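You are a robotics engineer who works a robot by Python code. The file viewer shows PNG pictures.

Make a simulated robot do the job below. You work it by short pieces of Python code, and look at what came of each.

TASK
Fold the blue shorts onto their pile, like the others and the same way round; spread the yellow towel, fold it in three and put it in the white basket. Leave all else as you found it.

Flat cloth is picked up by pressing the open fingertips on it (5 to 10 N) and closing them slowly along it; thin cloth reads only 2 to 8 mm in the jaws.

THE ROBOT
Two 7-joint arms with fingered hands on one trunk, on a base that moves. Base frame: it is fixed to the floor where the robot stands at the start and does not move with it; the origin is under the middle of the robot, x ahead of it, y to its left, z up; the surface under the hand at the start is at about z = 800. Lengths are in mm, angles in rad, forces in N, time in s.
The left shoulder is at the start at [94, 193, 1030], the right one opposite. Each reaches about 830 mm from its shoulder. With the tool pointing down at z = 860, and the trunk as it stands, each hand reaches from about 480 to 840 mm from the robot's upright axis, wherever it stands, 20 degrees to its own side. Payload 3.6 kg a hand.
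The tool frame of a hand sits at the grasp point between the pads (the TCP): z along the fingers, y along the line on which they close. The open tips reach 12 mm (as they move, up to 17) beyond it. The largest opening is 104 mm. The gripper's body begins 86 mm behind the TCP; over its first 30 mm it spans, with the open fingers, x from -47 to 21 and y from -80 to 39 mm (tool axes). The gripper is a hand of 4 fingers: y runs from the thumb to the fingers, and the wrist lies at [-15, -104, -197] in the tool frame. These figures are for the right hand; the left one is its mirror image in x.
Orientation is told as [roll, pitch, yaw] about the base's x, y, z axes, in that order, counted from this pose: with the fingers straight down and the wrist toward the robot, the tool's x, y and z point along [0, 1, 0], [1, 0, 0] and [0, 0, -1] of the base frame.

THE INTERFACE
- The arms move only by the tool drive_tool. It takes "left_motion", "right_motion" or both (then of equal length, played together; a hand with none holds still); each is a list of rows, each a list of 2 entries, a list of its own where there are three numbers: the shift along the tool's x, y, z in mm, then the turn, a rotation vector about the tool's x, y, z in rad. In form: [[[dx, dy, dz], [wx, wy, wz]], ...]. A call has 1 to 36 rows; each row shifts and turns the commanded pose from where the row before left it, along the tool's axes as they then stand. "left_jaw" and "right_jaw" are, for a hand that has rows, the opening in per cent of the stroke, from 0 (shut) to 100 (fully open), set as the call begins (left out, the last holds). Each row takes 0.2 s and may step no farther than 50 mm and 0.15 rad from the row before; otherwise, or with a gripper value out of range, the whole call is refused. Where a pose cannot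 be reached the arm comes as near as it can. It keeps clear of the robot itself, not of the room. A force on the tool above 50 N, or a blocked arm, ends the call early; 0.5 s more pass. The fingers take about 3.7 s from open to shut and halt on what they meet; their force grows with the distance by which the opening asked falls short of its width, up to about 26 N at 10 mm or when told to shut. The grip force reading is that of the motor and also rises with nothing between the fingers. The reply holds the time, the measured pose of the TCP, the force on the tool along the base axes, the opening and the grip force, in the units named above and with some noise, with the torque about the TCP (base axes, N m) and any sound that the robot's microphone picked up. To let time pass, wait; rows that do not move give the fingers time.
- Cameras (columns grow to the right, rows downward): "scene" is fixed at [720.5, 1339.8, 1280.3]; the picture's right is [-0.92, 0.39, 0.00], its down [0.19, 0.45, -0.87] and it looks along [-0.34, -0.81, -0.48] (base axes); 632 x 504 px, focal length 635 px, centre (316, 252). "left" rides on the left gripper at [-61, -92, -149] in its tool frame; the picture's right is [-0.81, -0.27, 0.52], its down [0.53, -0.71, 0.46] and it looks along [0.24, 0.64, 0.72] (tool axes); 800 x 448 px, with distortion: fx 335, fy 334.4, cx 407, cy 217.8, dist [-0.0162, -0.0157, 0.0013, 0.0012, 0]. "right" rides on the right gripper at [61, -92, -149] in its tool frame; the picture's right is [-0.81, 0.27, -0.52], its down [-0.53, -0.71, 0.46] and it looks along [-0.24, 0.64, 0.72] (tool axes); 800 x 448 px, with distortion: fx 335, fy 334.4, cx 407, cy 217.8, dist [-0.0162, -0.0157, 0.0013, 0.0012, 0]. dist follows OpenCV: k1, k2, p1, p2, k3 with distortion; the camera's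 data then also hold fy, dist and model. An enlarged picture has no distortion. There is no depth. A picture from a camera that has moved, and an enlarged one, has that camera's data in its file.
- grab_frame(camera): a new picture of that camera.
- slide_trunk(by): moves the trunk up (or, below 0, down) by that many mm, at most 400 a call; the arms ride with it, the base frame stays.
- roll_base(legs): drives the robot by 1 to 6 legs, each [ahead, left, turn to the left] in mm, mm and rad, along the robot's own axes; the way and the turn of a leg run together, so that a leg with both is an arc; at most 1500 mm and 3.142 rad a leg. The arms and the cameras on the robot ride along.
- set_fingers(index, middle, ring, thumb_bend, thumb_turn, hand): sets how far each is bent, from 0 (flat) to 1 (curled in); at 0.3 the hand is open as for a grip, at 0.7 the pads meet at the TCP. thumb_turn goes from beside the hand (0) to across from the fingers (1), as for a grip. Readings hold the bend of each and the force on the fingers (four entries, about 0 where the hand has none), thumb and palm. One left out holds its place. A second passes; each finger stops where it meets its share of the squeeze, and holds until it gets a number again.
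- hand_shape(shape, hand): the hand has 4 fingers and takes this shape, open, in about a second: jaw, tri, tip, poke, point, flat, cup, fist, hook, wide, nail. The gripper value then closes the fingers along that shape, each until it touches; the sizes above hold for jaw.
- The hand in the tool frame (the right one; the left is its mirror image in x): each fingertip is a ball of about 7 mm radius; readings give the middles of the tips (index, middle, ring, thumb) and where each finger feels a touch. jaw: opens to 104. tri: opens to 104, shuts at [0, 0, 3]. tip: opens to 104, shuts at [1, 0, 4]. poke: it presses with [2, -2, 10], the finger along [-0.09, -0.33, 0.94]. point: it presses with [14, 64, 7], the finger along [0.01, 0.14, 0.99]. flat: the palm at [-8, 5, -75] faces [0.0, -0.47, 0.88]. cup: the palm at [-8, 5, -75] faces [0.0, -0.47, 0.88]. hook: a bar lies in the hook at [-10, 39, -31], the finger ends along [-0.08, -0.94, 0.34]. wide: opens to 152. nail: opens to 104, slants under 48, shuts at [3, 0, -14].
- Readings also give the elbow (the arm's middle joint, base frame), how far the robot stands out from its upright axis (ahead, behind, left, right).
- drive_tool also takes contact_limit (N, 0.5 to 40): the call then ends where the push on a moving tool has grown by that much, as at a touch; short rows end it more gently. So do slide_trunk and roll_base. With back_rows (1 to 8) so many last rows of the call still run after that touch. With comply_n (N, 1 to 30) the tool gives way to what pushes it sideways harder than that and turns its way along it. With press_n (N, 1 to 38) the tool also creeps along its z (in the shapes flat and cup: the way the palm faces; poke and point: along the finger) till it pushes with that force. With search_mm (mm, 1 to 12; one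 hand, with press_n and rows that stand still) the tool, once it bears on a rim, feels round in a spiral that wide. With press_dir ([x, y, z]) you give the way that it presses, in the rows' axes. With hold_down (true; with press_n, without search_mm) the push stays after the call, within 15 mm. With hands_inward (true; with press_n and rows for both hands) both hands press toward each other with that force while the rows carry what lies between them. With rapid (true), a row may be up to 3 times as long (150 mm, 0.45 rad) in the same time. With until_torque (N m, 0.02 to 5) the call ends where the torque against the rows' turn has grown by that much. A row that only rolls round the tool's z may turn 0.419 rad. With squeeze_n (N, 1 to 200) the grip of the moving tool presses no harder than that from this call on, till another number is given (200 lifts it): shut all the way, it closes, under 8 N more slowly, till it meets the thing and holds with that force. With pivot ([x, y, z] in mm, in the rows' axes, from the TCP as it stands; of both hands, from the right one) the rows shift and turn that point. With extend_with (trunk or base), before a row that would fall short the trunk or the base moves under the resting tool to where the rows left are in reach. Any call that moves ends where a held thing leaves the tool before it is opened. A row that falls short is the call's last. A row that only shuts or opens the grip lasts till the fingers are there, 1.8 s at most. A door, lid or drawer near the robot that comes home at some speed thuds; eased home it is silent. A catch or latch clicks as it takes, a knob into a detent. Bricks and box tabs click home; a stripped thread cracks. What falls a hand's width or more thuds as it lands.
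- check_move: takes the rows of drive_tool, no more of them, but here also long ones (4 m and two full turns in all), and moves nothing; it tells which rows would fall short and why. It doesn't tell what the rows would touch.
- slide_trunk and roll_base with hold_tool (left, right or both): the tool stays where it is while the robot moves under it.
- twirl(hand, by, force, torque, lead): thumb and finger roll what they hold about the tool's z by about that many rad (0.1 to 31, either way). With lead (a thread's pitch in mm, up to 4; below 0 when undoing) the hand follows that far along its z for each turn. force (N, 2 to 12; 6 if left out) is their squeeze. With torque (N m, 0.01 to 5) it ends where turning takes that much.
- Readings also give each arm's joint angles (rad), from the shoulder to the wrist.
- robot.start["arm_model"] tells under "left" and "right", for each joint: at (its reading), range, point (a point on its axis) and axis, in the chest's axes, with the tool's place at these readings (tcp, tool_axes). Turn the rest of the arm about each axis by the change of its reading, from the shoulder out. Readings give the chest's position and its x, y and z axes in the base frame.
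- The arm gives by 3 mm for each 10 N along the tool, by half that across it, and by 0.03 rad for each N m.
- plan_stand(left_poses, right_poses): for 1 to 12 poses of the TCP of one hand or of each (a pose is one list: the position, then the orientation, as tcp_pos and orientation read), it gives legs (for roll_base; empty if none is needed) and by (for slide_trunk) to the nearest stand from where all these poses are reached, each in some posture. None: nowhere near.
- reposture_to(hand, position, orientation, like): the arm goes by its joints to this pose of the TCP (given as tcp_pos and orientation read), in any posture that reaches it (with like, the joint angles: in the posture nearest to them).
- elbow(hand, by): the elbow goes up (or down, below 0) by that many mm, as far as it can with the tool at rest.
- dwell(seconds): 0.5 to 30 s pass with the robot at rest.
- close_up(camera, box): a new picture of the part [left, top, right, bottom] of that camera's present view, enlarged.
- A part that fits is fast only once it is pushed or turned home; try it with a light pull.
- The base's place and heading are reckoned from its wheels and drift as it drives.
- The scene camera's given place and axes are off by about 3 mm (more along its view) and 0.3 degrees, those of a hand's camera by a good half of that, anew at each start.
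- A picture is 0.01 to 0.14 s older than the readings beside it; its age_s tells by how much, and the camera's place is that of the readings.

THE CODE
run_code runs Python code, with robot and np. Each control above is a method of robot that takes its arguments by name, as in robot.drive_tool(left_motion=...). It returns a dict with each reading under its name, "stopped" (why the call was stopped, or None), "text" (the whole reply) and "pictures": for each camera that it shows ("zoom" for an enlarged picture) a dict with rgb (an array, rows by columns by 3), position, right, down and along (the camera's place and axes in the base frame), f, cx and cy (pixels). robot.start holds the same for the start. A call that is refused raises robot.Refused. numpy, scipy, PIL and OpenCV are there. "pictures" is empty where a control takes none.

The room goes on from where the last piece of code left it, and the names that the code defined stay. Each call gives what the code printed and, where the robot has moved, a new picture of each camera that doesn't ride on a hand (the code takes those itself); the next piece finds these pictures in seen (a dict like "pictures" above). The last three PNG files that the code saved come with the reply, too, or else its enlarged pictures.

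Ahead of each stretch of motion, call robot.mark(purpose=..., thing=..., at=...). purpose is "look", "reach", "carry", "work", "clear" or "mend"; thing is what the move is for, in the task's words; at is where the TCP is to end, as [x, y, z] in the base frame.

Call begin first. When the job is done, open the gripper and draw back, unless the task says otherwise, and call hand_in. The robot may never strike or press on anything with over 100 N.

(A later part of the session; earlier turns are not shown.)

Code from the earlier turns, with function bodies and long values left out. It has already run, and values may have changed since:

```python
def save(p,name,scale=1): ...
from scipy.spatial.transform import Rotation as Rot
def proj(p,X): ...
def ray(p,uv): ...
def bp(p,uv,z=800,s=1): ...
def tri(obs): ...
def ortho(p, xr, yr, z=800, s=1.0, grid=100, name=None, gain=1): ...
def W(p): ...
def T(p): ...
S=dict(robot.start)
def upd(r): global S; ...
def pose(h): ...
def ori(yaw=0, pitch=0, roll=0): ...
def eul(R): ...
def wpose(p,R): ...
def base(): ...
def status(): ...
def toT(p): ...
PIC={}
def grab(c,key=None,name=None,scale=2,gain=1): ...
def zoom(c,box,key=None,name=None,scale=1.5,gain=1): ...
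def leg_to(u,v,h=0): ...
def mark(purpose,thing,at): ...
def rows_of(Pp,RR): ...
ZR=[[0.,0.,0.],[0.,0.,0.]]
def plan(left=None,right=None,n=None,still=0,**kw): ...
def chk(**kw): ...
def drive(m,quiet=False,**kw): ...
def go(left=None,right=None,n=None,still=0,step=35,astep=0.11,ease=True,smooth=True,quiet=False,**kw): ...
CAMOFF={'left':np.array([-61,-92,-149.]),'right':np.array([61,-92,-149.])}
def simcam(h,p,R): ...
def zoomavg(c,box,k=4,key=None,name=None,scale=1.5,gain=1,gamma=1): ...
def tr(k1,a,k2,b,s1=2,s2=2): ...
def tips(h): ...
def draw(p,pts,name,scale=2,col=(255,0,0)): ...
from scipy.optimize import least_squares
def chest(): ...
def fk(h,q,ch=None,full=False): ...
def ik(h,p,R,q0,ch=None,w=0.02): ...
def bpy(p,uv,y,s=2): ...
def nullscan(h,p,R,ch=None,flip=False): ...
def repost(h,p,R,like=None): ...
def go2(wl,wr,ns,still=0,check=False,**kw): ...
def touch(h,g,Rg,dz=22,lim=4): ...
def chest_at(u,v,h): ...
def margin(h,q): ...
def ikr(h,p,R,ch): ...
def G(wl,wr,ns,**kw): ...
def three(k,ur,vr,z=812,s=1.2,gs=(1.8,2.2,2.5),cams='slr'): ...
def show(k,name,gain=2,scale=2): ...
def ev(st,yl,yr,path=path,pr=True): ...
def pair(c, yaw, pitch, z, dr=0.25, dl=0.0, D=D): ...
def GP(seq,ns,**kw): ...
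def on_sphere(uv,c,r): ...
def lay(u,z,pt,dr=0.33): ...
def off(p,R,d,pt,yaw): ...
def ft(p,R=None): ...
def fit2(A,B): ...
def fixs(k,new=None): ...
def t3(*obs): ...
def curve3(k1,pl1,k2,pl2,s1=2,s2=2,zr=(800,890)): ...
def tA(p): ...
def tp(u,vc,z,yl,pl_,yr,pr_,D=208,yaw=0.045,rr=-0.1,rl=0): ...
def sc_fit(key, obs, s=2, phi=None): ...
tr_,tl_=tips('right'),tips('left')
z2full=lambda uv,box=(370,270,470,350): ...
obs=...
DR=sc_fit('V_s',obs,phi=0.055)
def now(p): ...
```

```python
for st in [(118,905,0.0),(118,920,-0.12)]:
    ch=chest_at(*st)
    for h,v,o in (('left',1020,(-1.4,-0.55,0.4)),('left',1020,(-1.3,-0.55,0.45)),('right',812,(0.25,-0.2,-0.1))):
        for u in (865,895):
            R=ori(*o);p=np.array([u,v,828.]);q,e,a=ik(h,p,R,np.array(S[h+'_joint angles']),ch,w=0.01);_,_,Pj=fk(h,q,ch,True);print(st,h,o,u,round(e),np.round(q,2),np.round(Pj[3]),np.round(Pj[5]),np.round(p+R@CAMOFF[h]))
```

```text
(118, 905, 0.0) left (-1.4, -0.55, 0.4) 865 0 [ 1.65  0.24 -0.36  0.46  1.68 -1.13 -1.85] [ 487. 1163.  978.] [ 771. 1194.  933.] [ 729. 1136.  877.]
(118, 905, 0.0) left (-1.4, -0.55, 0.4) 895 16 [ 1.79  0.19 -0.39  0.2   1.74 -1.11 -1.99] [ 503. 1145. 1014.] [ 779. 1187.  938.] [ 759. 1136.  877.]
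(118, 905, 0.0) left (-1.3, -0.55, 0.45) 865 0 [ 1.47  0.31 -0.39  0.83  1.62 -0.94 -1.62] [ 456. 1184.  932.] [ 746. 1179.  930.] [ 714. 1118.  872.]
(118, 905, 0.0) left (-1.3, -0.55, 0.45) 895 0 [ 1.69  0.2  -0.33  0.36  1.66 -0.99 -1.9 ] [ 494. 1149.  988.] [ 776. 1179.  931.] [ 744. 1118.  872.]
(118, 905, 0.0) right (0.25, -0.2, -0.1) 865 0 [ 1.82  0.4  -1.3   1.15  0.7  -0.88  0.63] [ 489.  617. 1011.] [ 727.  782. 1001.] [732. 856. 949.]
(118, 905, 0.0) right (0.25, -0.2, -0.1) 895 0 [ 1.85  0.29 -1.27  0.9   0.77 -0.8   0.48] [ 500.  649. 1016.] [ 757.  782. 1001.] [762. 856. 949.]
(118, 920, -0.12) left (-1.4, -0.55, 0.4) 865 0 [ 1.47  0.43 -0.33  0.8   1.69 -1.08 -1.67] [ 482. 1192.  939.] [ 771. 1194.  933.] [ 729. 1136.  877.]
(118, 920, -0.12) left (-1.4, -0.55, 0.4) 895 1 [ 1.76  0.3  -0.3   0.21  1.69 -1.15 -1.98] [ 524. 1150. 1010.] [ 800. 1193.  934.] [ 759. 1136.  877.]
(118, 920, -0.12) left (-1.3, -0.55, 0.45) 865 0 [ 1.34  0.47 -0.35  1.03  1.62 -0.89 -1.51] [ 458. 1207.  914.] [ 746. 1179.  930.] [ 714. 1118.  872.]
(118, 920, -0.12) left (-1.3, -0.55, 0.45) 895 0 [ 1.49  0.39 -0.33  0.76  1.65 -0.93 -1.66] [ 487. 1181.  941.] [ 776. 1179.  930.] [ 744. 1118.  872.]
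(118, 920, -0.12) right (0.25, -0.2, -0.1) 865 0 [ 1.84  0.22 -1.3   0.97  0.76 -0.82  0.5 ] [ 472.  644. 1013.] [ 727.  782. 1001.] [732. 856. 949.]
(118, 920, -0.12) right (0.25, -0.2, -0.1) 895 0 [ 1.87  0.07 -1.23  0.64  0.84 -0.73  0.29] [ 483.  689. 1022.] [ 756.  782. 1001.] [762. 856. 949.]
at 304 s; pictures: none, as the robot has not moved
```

```python
upd(robot.roll_base(legs=[leg_to(118,905,0.0)]));status()
seq=[tp(800,900,875,-1.2,-0.62,0.25,-0.22,yaw=0.05,rl=0.25),tp(862,904,845,-1.35,-0.55,0.25,-0.2,yaw=0.07,rl=0.42)]
r=GP(seq,[4,4])
grab('left','V_l','V_l.png',gain=1.7);grab('right','V_r','V_r.png',gain=1.9);grab('scene','V_s','V_s.png',gain=1.7);
```

```text
t 306.0 stopped None base [1.20972e+02 9.09586e+02 4.00000e-03] trunk [-329.0, 207.0]
left [727.6 999.7 889.6] rpy [-0.002 -0.717 -0.995] F [ 0.6 -1.   0.1] w 0.0 gf 25.9 ff [0.0, 0.0, 0.0, 0.0, 0.0, 0.1] elb [ 362. 1263.  883.] q [ 1.12  0.58 -0.36  1.64  1.61 -0.85 -0.82]
right [727.  792.1 889.2] rpy [-0.099 -0.248  0.2  ] F [ 0.2  1.  -0.3] w 0.0 gf 25.8 ff [0.0, 0.0, 0.1, 0.1, 0.0, 0.0] elb [ 435.  518. 1022.] q [ 1.79  0.77 -1.27  1.96  0.57 -1.26  1.  ]
t 308.2 stopped None base [1.21503e+02 9.09674e+02 4.00000e-03] trunk [-329.0, 207.0]
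left [ 855.  1007.1  845.5] rpy [ 0.421 -0.553 -1.351] F [ 0.3 -1.5  0.4] w 0.0 gf 26.0 ff [0.0, 0.0, 0.0, 0.0, 0.0, 0.1] elb [ 460. 1184.  941.] q [ 1.51  0.31 -0.42  0.84  1.64 -1.   -1.59]
right [869.3 800.1 844.8] rpy [-0.105 -0.199  0.251] F [-0.3  1.1 -0.4] w 0.0 gf 26.0 ff [0.0, 0.0, 0.0, 0.1, 0.0, 0.0] elb [ 488.  612. 1019.] q [ 1.85  0.43 -1.29  1.14  0.75 -0.89  0.58]
at 308 s; pictures: scene, V_l.png, V_r.png, V_s.png
```

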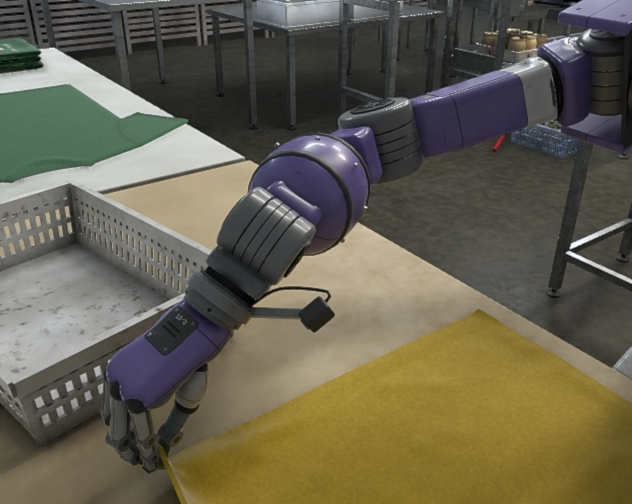

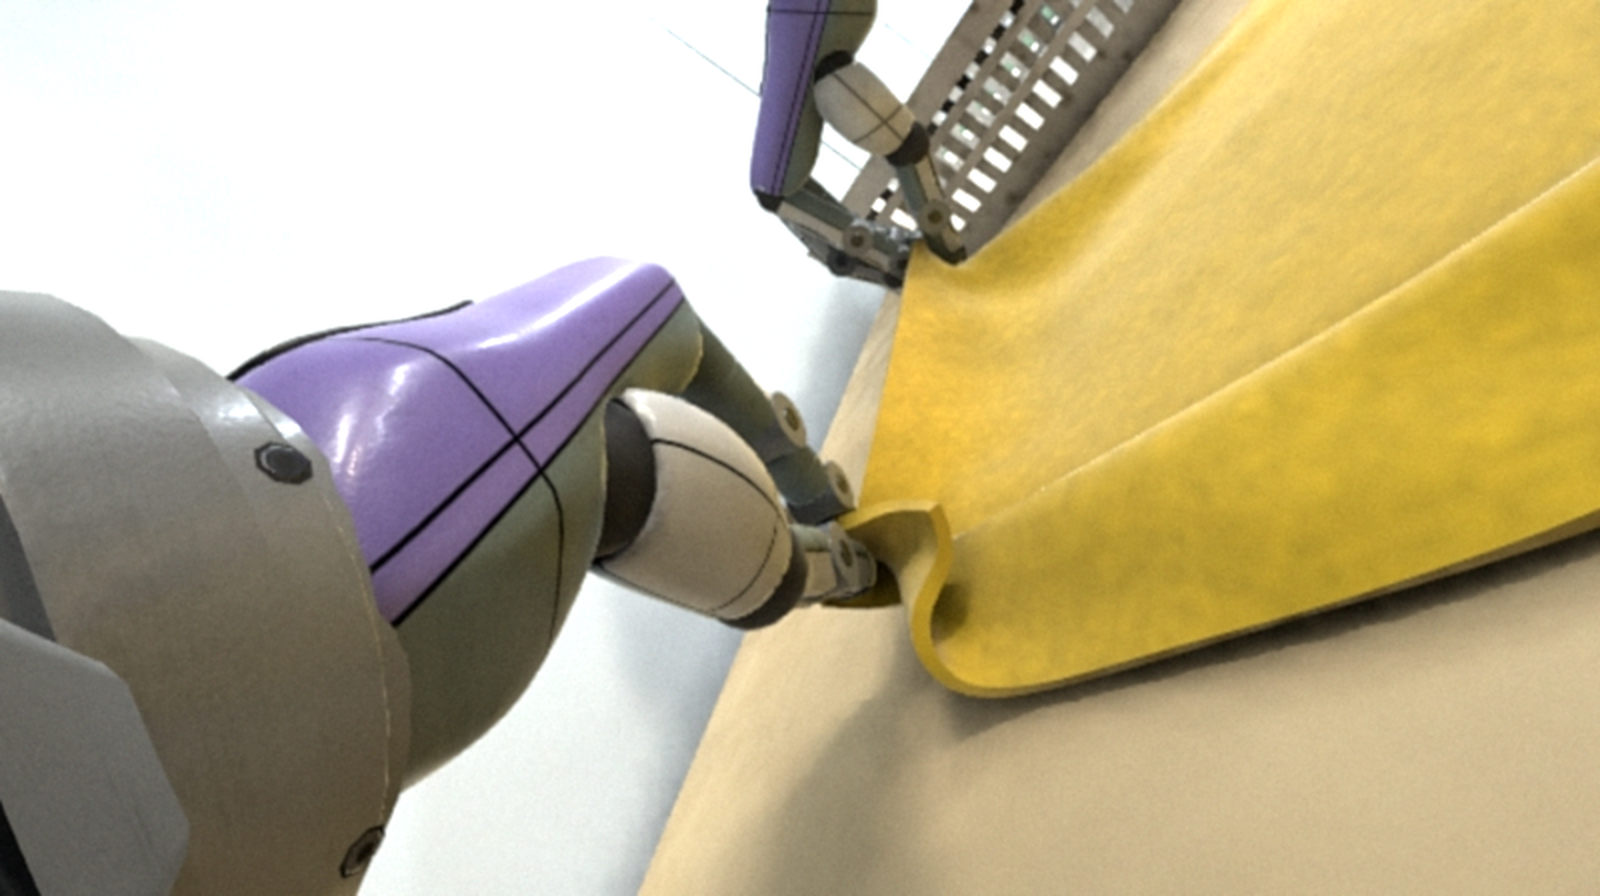

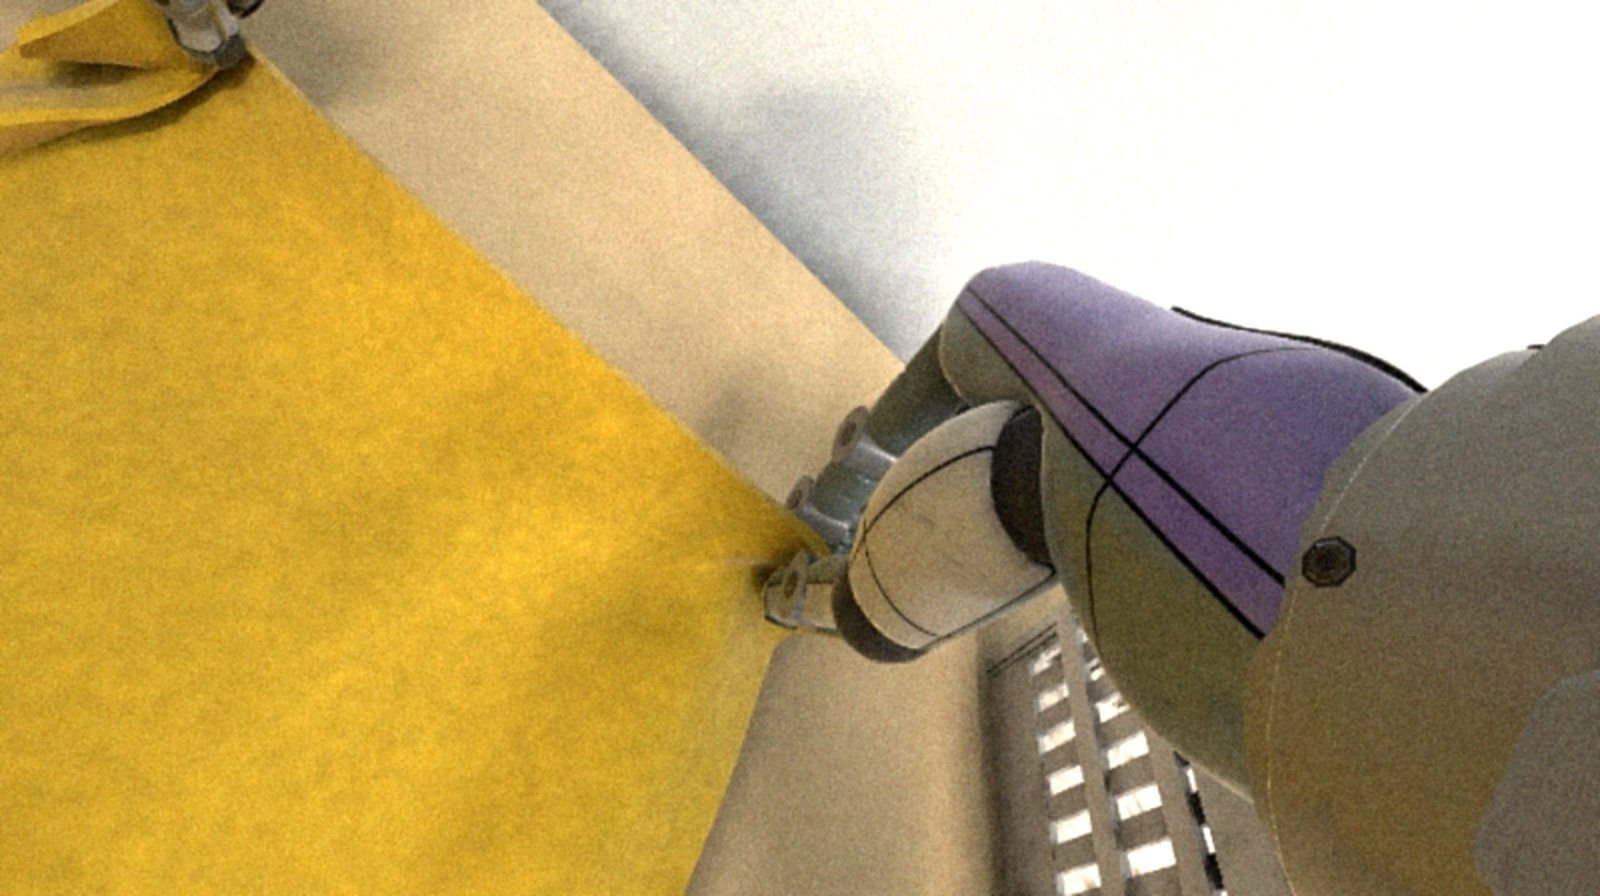

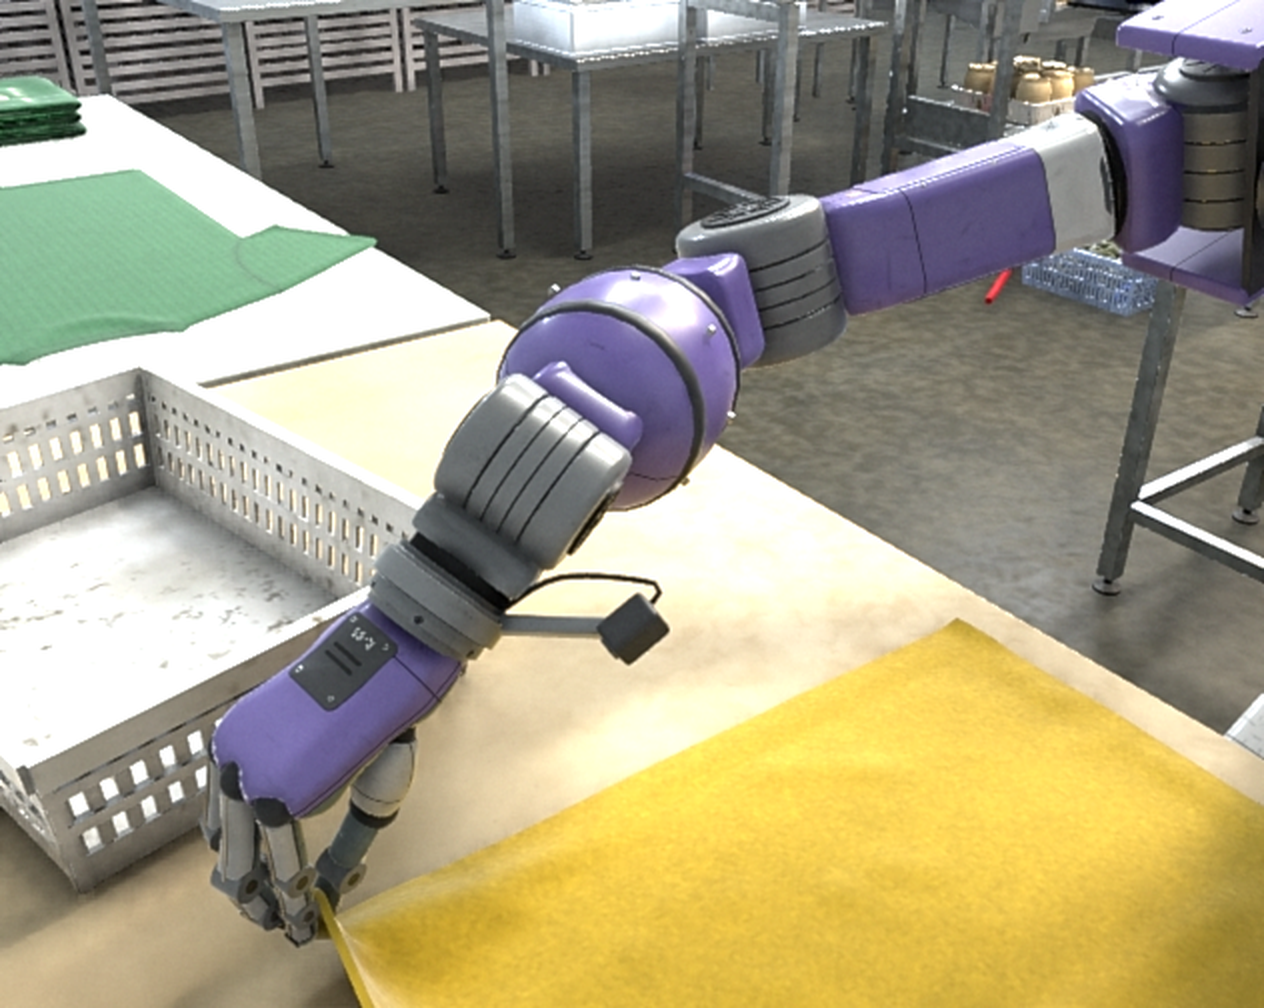

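```python
l,r_=tp(868,904,826,-1.35,-0.55,0.25,-0.05,yaw=0.07,rl=0.35,rr=0.0,D=209)
l=(l[0]+[0,0,4],l[1])
r=G([l],[r_],[3])
mark('clear','yellow towel',[720,740,1000])
wl=[(l[0]+[0,2,3],l[1]),(l[0]+[-6,40,10],ori(-1.3,-0.45,0.3)),(l[0]+[-30,70,70],ori(-0.9,-0.25,0.15)),(np.array([700,1090,1020.]),ori(-0.25,0.12))]
wr=[(r_[0]+[0,0,2],r_[1]),(r_[0]+[3,-4,35],r_[1]),(r_[0]+[-30,-15,95],ori(0.25,0)),(np.array([700,745,1020.]),ori(0.25,0.12))]
r=G(wl,wr,[4,3,4,7],left_jaw=30,right_jaw=30)
grab('left','W_l','W_l.png',gain=1.7);grab('right','W_r','W_r.png',gain=1.9);grab('scene','W_s');fixs('W_s')
three('W',(300,1000),(650,1150),z=805,s=1.1,gs=(1.6,1.7,1.9))
```

```text
t 309.3 stopped None base [1.21503e+02 9.09674e+02 4.00000e-03] trunk [-329.0, 207.0]
left [ 860.5 1008.3  830.4] rpy [ 0.346 -0.55  -1.344] F [ 0.4 -1.7  0.4] w 0.0 gf 25.7 ff [0.1, 0.0, 0.0, 0.0, 0.0, 0.0] elb [ 479. 1166.  967.] q [ 1.62  0.25 -0.41  0.57  1.67 -1.09 -1.71]
right [875.5 800.1 826.5] rpy [ 0.002 -0.052  0.252] F [0.1 1.4 0.3] w 0.0 gf 26.0 ff [0.0, 0.1, 0.1, 0.0, 0.0, 0.0] elb [ 500.  648. 1026.] q [ 1.87  0.31 -1.24  0.83  1.03 -0.9   0.3 ]
t 313.9 stopped None base [1.21503e+02 9.09674e+02 4.00000e-03] trunk [-329.0, 207.0]
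left [ 699. 1091. 1020.] rpy [ 0.005  0.117 -0.25 ] F [ 0.3  0.  -0.3] w 32.2 gf 0.0 ff [0.0, 0.0, 0.0, 0.1, 0.0, 0.1] elb [ 457. 1274. 1045.] q [ 1.86  0.65 -0.69  1.69  1.06 -1.82  0.46]
right [ 699.1  744.2 1020.4] rpy [0.002 0.117 0.246] F [-0.1 -0.2 -0.2] w 32.2 gf 0.1 ff [0.0, 0.0, 0.0, 0.0, 0.0, 0.0] elb [ 446.  517. 1107.] q [ 2.13  0.77 -1.13  1.69  1.29 -1.58  0.62]
at 314 s; pictures: scene, W_l.png, W_r.png, o.png
```

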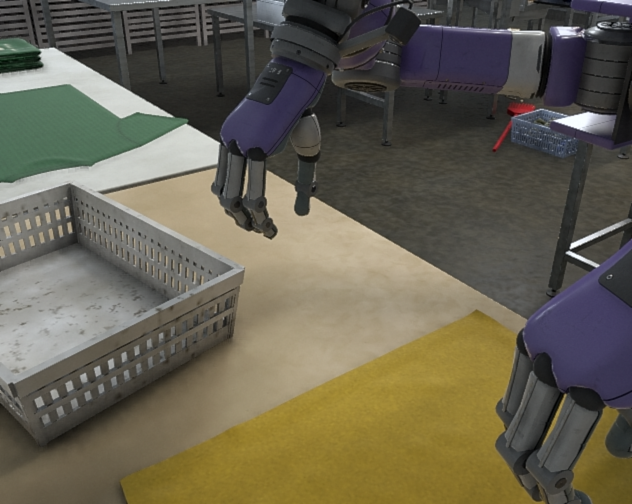

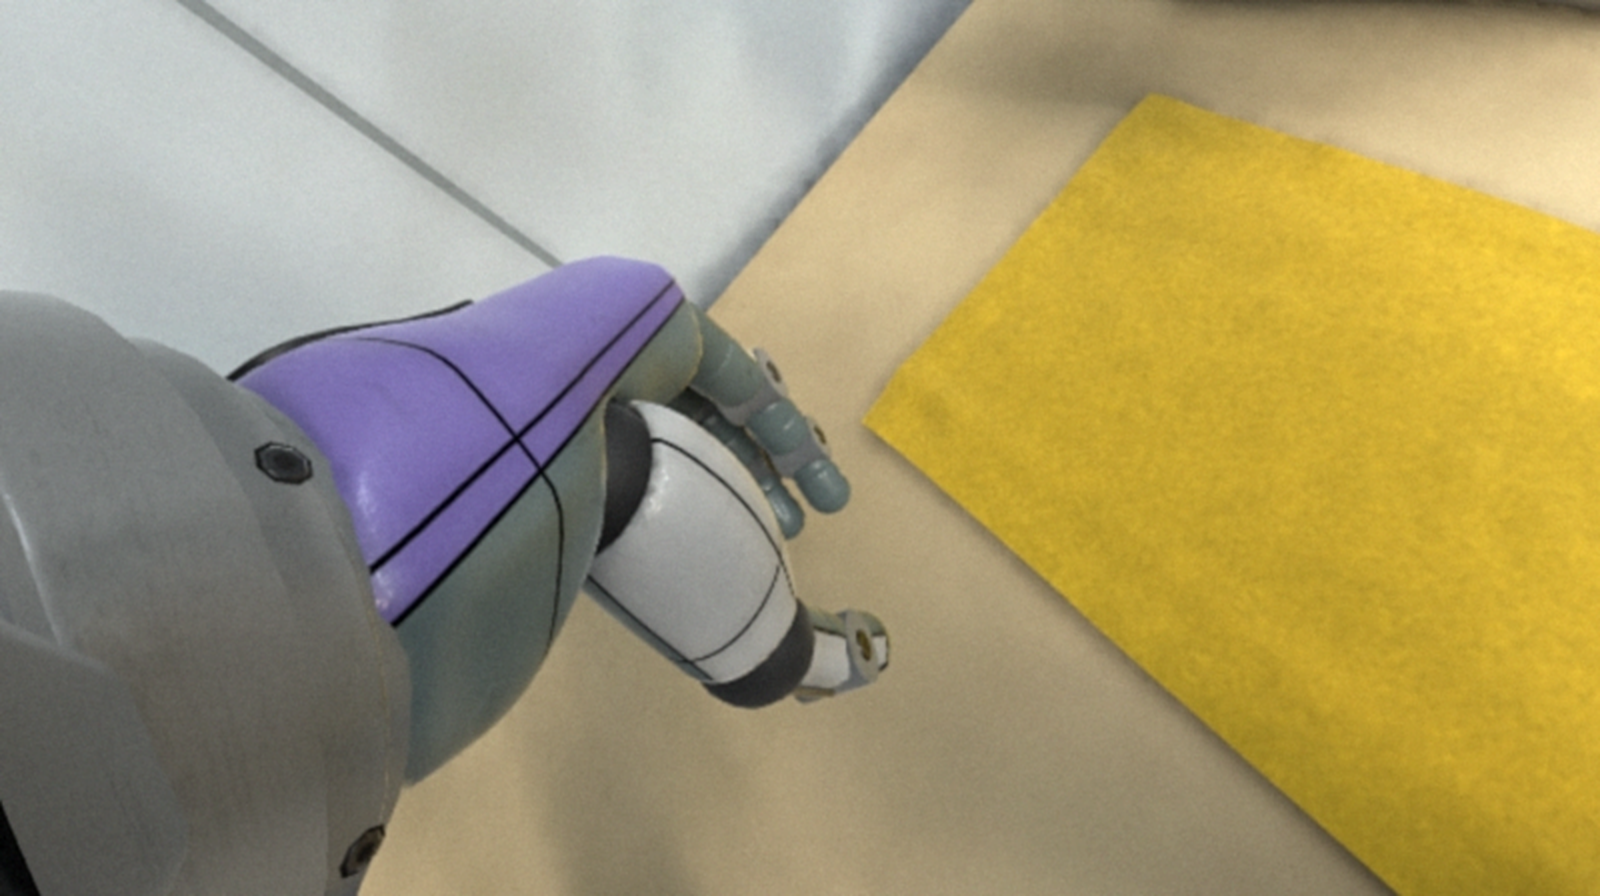

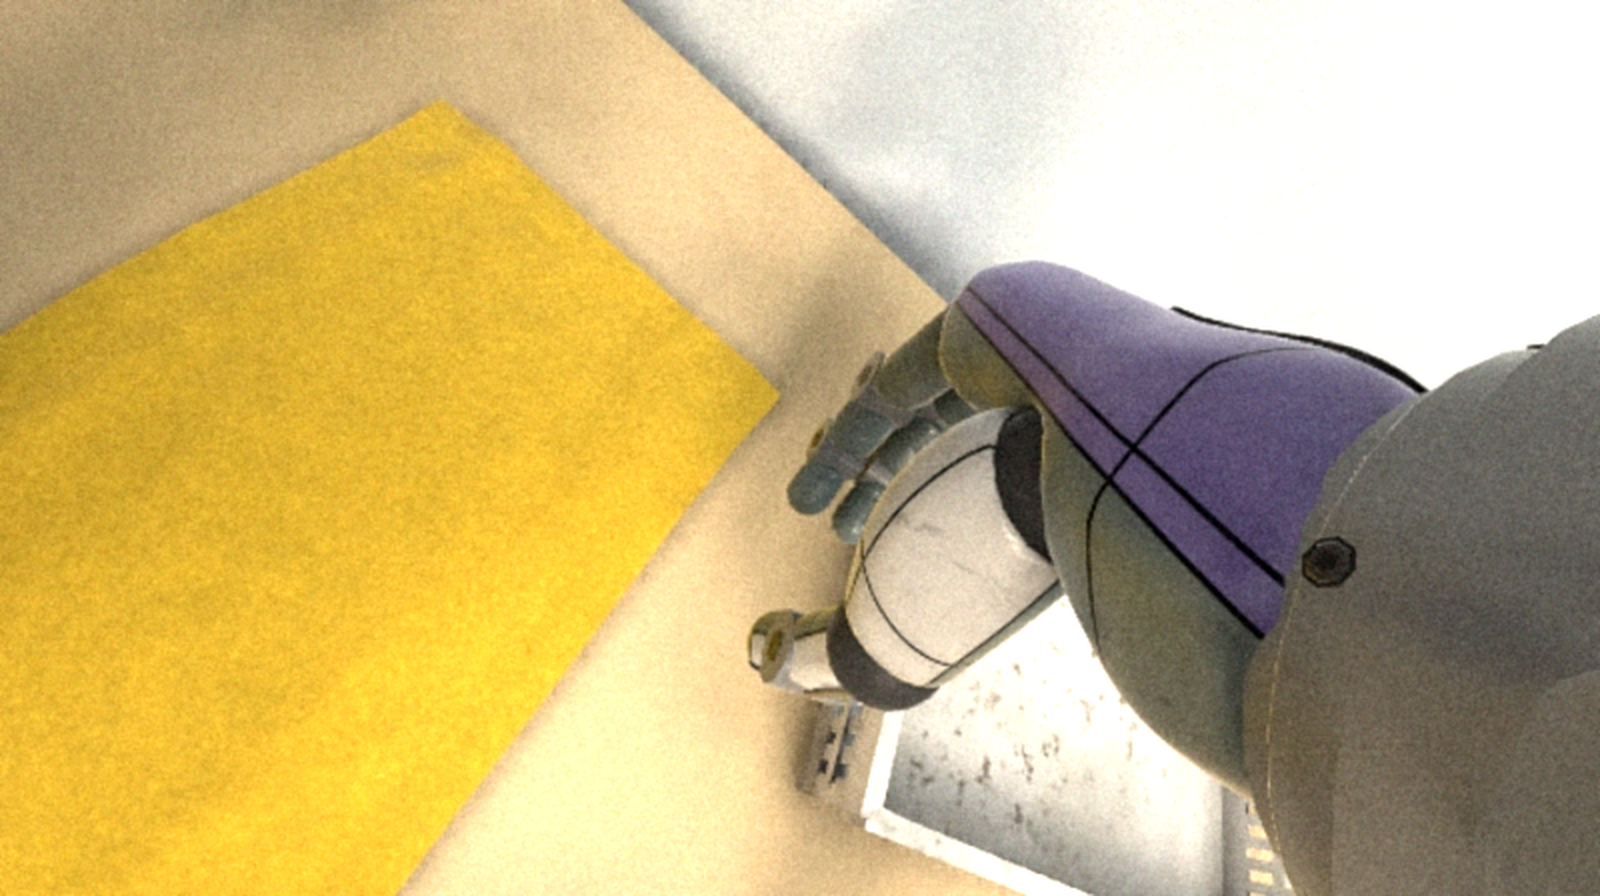

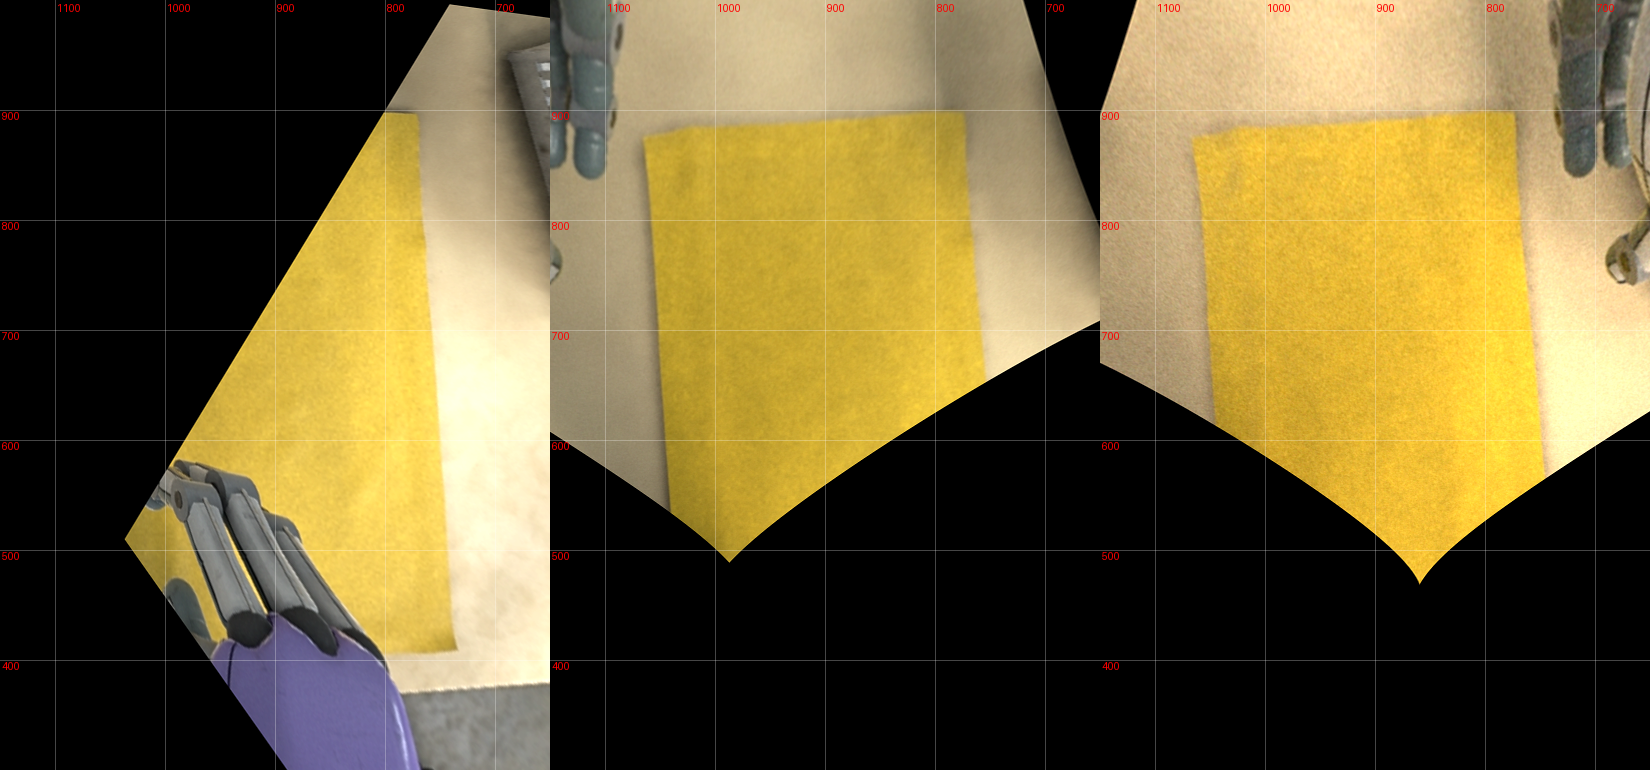

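```python
FL=np.array(tr('W_l',(864,422),'W_r',(443,100))[0]);FR=np.array(tr('W_l',(1155,94),'W_r',(779,398))[0]);print(FL,FR)
YA=0.075;av=np.array([np.cos(YA),np.sin(YA),0]);nv=np.array([-np.sin(YA),np.cos(YA),0]);Z_=np.array([0,0,1.])
FL=np.array([876,1065,0.]);FR=np.array([898,773,0.])
gl=FL-18*av-30*nv+[0,0,822];gr=FR-18*av+30*nv+[0,0,822]
R0l=ori(YA,0);R0r=ori(YA,0)
fold=[(-25,45,-0.05),(-70,85,-0.15),(-123,105,-0.3),(-180,82,-0.42),(-220,45,-0.5),(-238,22,-0.55)]
wl=[(gl+[-25,5,70],ori(0,0.05)),(gl,R0l)];wr=[(gr+[-25,-5,70],ori(0.12,0.05)),(gr,R0r)]
fl=[(gl+d*av+(z-6)*Z_,ori(YA+0.3*pt,pt)) for d,z,pt in fold];fr=[(gr+d*av+(z-6)*Z_,ori(YA-0.3*pt,pt)) for d,z,pt in fold]
print(go2(wl+fl,wr+fr,[7,4,3,2,2,2,2,2],check=True))
for h,w in (('left',fl[-1]),('right',fr[-1])):
    q,e,a=ik(h,w[0],w[1],np.array(S[h+'_joint angles']),chest(),w=0.02);_,_,Pj=fk(h,q,chest(),True);print(h,round(e),np.round(q,2),np.round(Pj[3]),np.round(Pj[5]))
mark('reach','yellow towel',gr-[0,0,8])
r=G(wl,wr,[7,4],left_jaw=38,right_jaw=38)
go(left=[(gl-[0,0,16],R0l)],right=[(gr-[0,0,16],R0r)],step=4,contact_limit=4,ease=False)
print(np.round(tips('left')),np.round(tips('right')))
grab('left','X_l','X_l.png',gain=1.7);grab('right','X_r','X_r.png',gain=1.9);
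```

```text
[ 873. 1064.  807.] [896. 773. 804.]
38 0.08 every row is in reach
left fingertips at the last pose, as now bent (base frame): [[411.0, 1123.0, 846.0], [410.0, 1140.0, 846.0], [406.0, 1155.0, 849.0], [371.0, 1124.0, 822.0]]
right fingertips at the last pose, as now bent (base frame): [[473.0, 919.0, 847.0], [480.0, 903.0, 846.0], [486.0, 888.0, 850.0], [439.0, 895.0, 823.0]]
True
left 0 [ 1.01  0.79 -0.93  2.38 -0.22 -1.29  1.13] [ 316. 1306.  891.] [ 433. 1048.  952.]
right 0 [ 1.31  1.03 -1.22  2.32 -0.11 -1.02  1.33] [335. 462. 968.] [457. 724. 952.]
t 316.6 stopped None base [1.21503e+02 9.09674e+02 4.00000e-03] trunk [-329.0, 207.0]
left [ 860.7 1032.8  821.1] rpy [0.    0.005 0.069] F [ 0.4 -0.4 -0.2] w 38.9 gf 0.1 ff [0.1, 0.0, 0.0, 0.0, 0.1, 0.2] elb [ 492. 1154.  992.] q [ 1.74  0.24 -0.91  0.92  0.57 -1.18  0.6 ]
right [876.8 802.7 820.6] rpy [0.    0.005 0.074] F [0.2 0.1 0.4] w 40.0 gf 0.1 ff [0.1, 0.1, 0.0, 0.1, 0.0, 0.0] elb [ 506.  672. 1035.] q [ 1.91  0.23 -1.3   0.73  0.97 -0.96  0.5 ]
["stopped in row 4 (left hand): the force on the tool changed by as much as was asked; the commanded pose now lies on the row's line, as far along as the tool got"]
t 317.9 stopped stopped in row 4 (left hand): the force on the tool changed by as much as was asked; the commanded pose now lies on the row's line, as far along as the tool got base [1.21503e+02 9.09674e+02 4.00000e-03] trunk [-330.0, 207.0]
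left [ 859.6 1032.7  814.7] rpy [-0.004  0.     0.076] F [0.5 0.2 1.5] w 39.6 gf 0.1 ff [0.0, 0.0, 0.0, 0.0, 0.0, 0.0] elb [ 490. 1155.  988.] q [ 1.72  0.25 -0.91  0.93  0.56 -1.17  0.61]
right [877.5 802.1 814.1] rpy [0.    0.007 0.074] F [ 0.1 -0.3  1. ] w 40.0 gf 0.0 ff [0.1, 0.0, 0.0, 0.0, 0.0, 0.0] elb [ 506.  676. 1032.] q [ 1.9   0.22 -1.3   0.7   0.97 -0.95  0.48]
[[ 886. 1029.  811.]
 [ 885. 1046.  810.]
 [ 886. 1062.  814.]
 [ 832. 1031.  812.]] [[904. 810. 810.]
 [905. 794. 810.]
 [906. 778. 814.]
 [851. 800. 811.]]
at 318 s; pictures: scene, X_l.png, X_r.png
```

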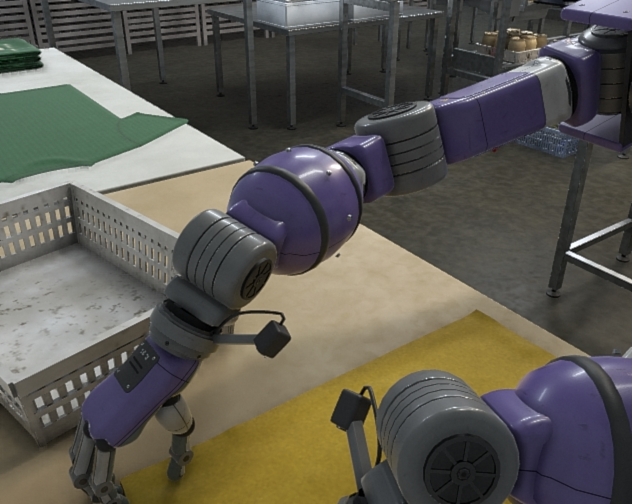

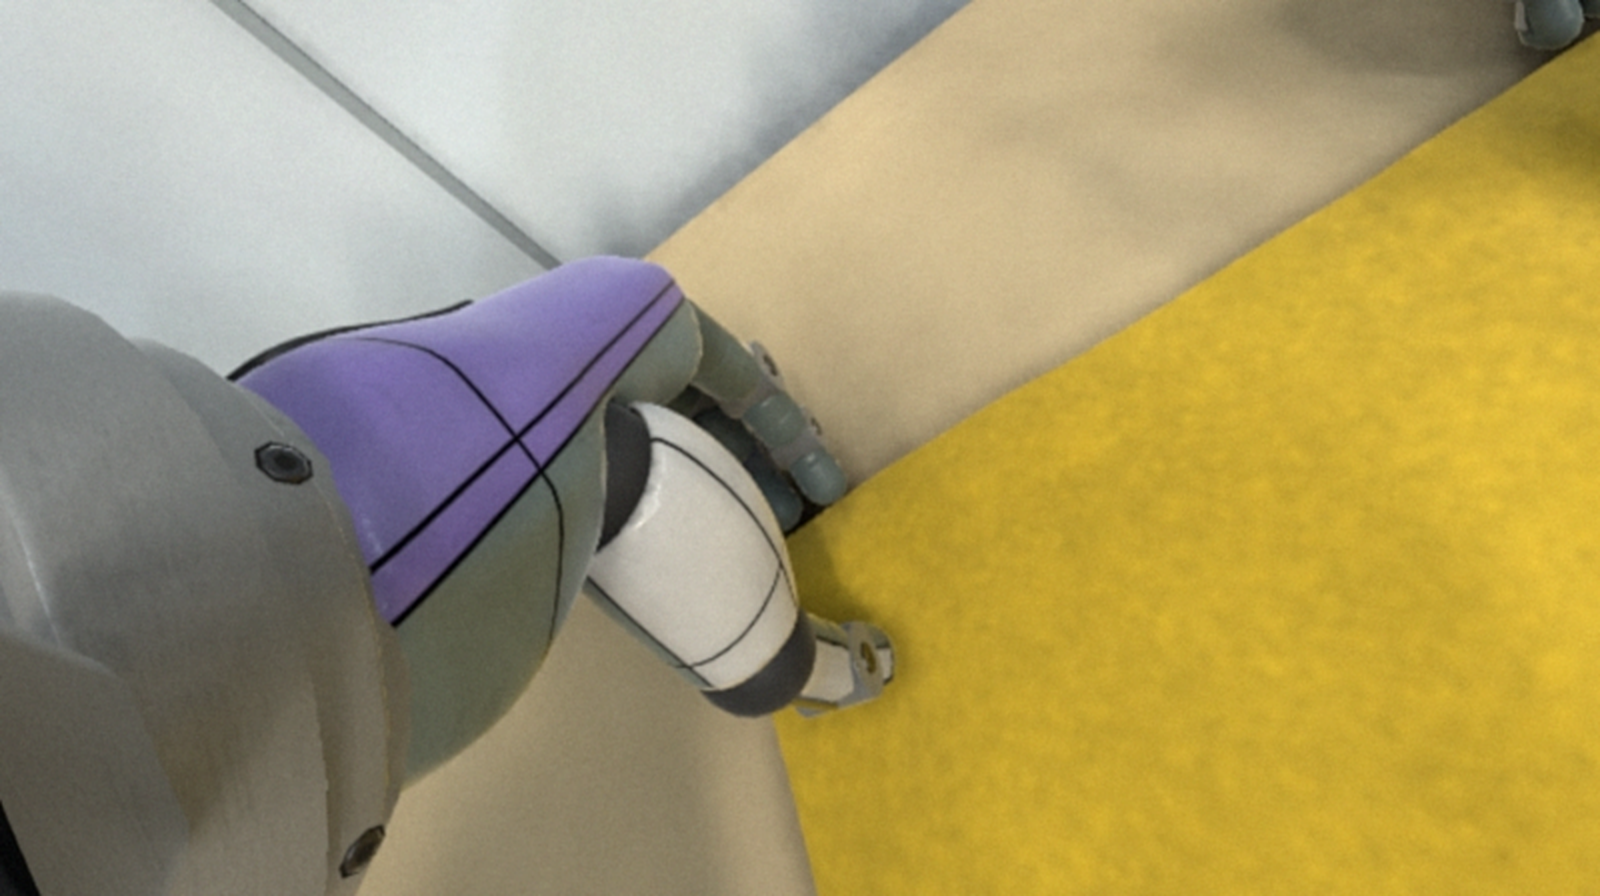

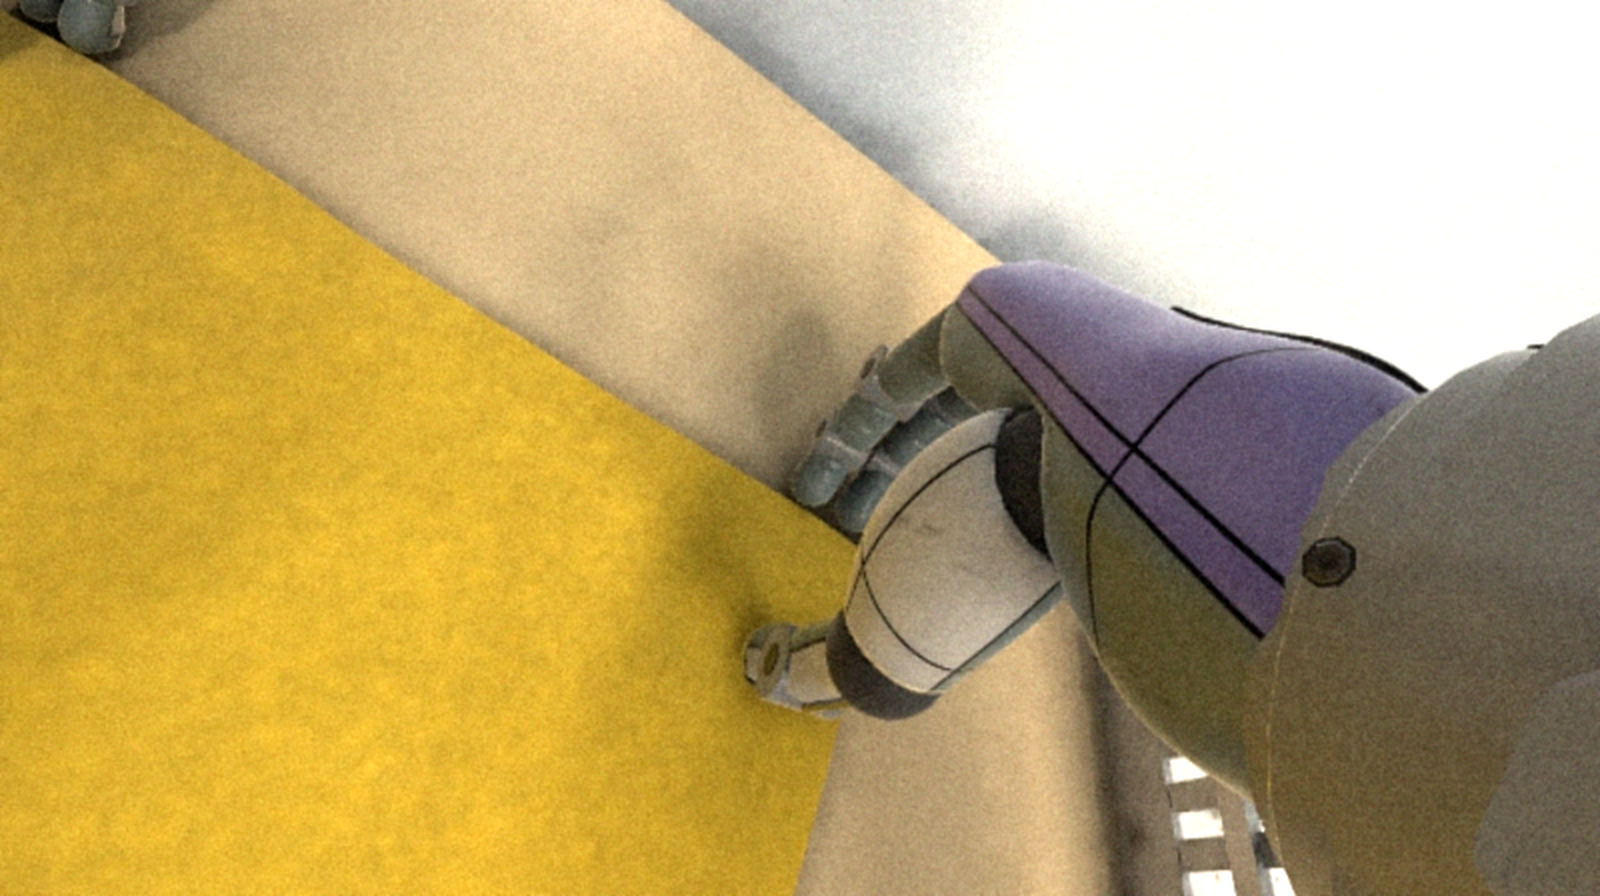

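```python
drive({'left_motion':[ZR]*4,'right_motion':[ZR]*4},left_jaw=0,right_jaw=0,press_n=5)
print(np.round(tips('left')),np.round(tips('right')))
grab('left','X_l','X_l.png',gain=1.7);grab('right','X_r','X_r.png',gain=1.9);grab('scene','X_s','X_s.png',gain=1.6);fixs('X_s');
```

```text
t 321.0 stopped None base [1.21503e+02 9.09674e+02 4.00000e-03] trunk [-330.0, 207.0]
left [ 859.3 1032.   814.6] rpy [-0.005 -0.003  0.076] F [-0.1 -1.3  4.6] w 0.0 gf 26.5 ff [0.0, 0.1, 0.1, 0.0, 0.0, 0.0] elb [ 489. 1155.  987.] q [ 1.72  0.25 -0.91  0.93  0.55 -1.17  0.61]
right [876.9 802.1 815.4] rpy [0.    0.004 0.075] F [-0.6 -0.4  5.4] w 0.0 gf 25.9 ff [0.1, 0.1, 0.0, 0.1, 0.1, 0.1] elb [ 506.  675. 1032.] q [ 1.9   0.22 -1.3   0.71  0.97 -0.95  0.49]
[[ 863. 1025.  810.]
 [ 862. 1044.  811.]
 [ 858. 1060.  815.]
 [ 850. 1031.  811.]] [[880. 808. 811.]
 [879. 794. 812.]
 [878. 775. 814.]
 [864. 801. 812.]]
at 321 s; pictures: scene, X_l.png, X_r.png, X_s.png
```

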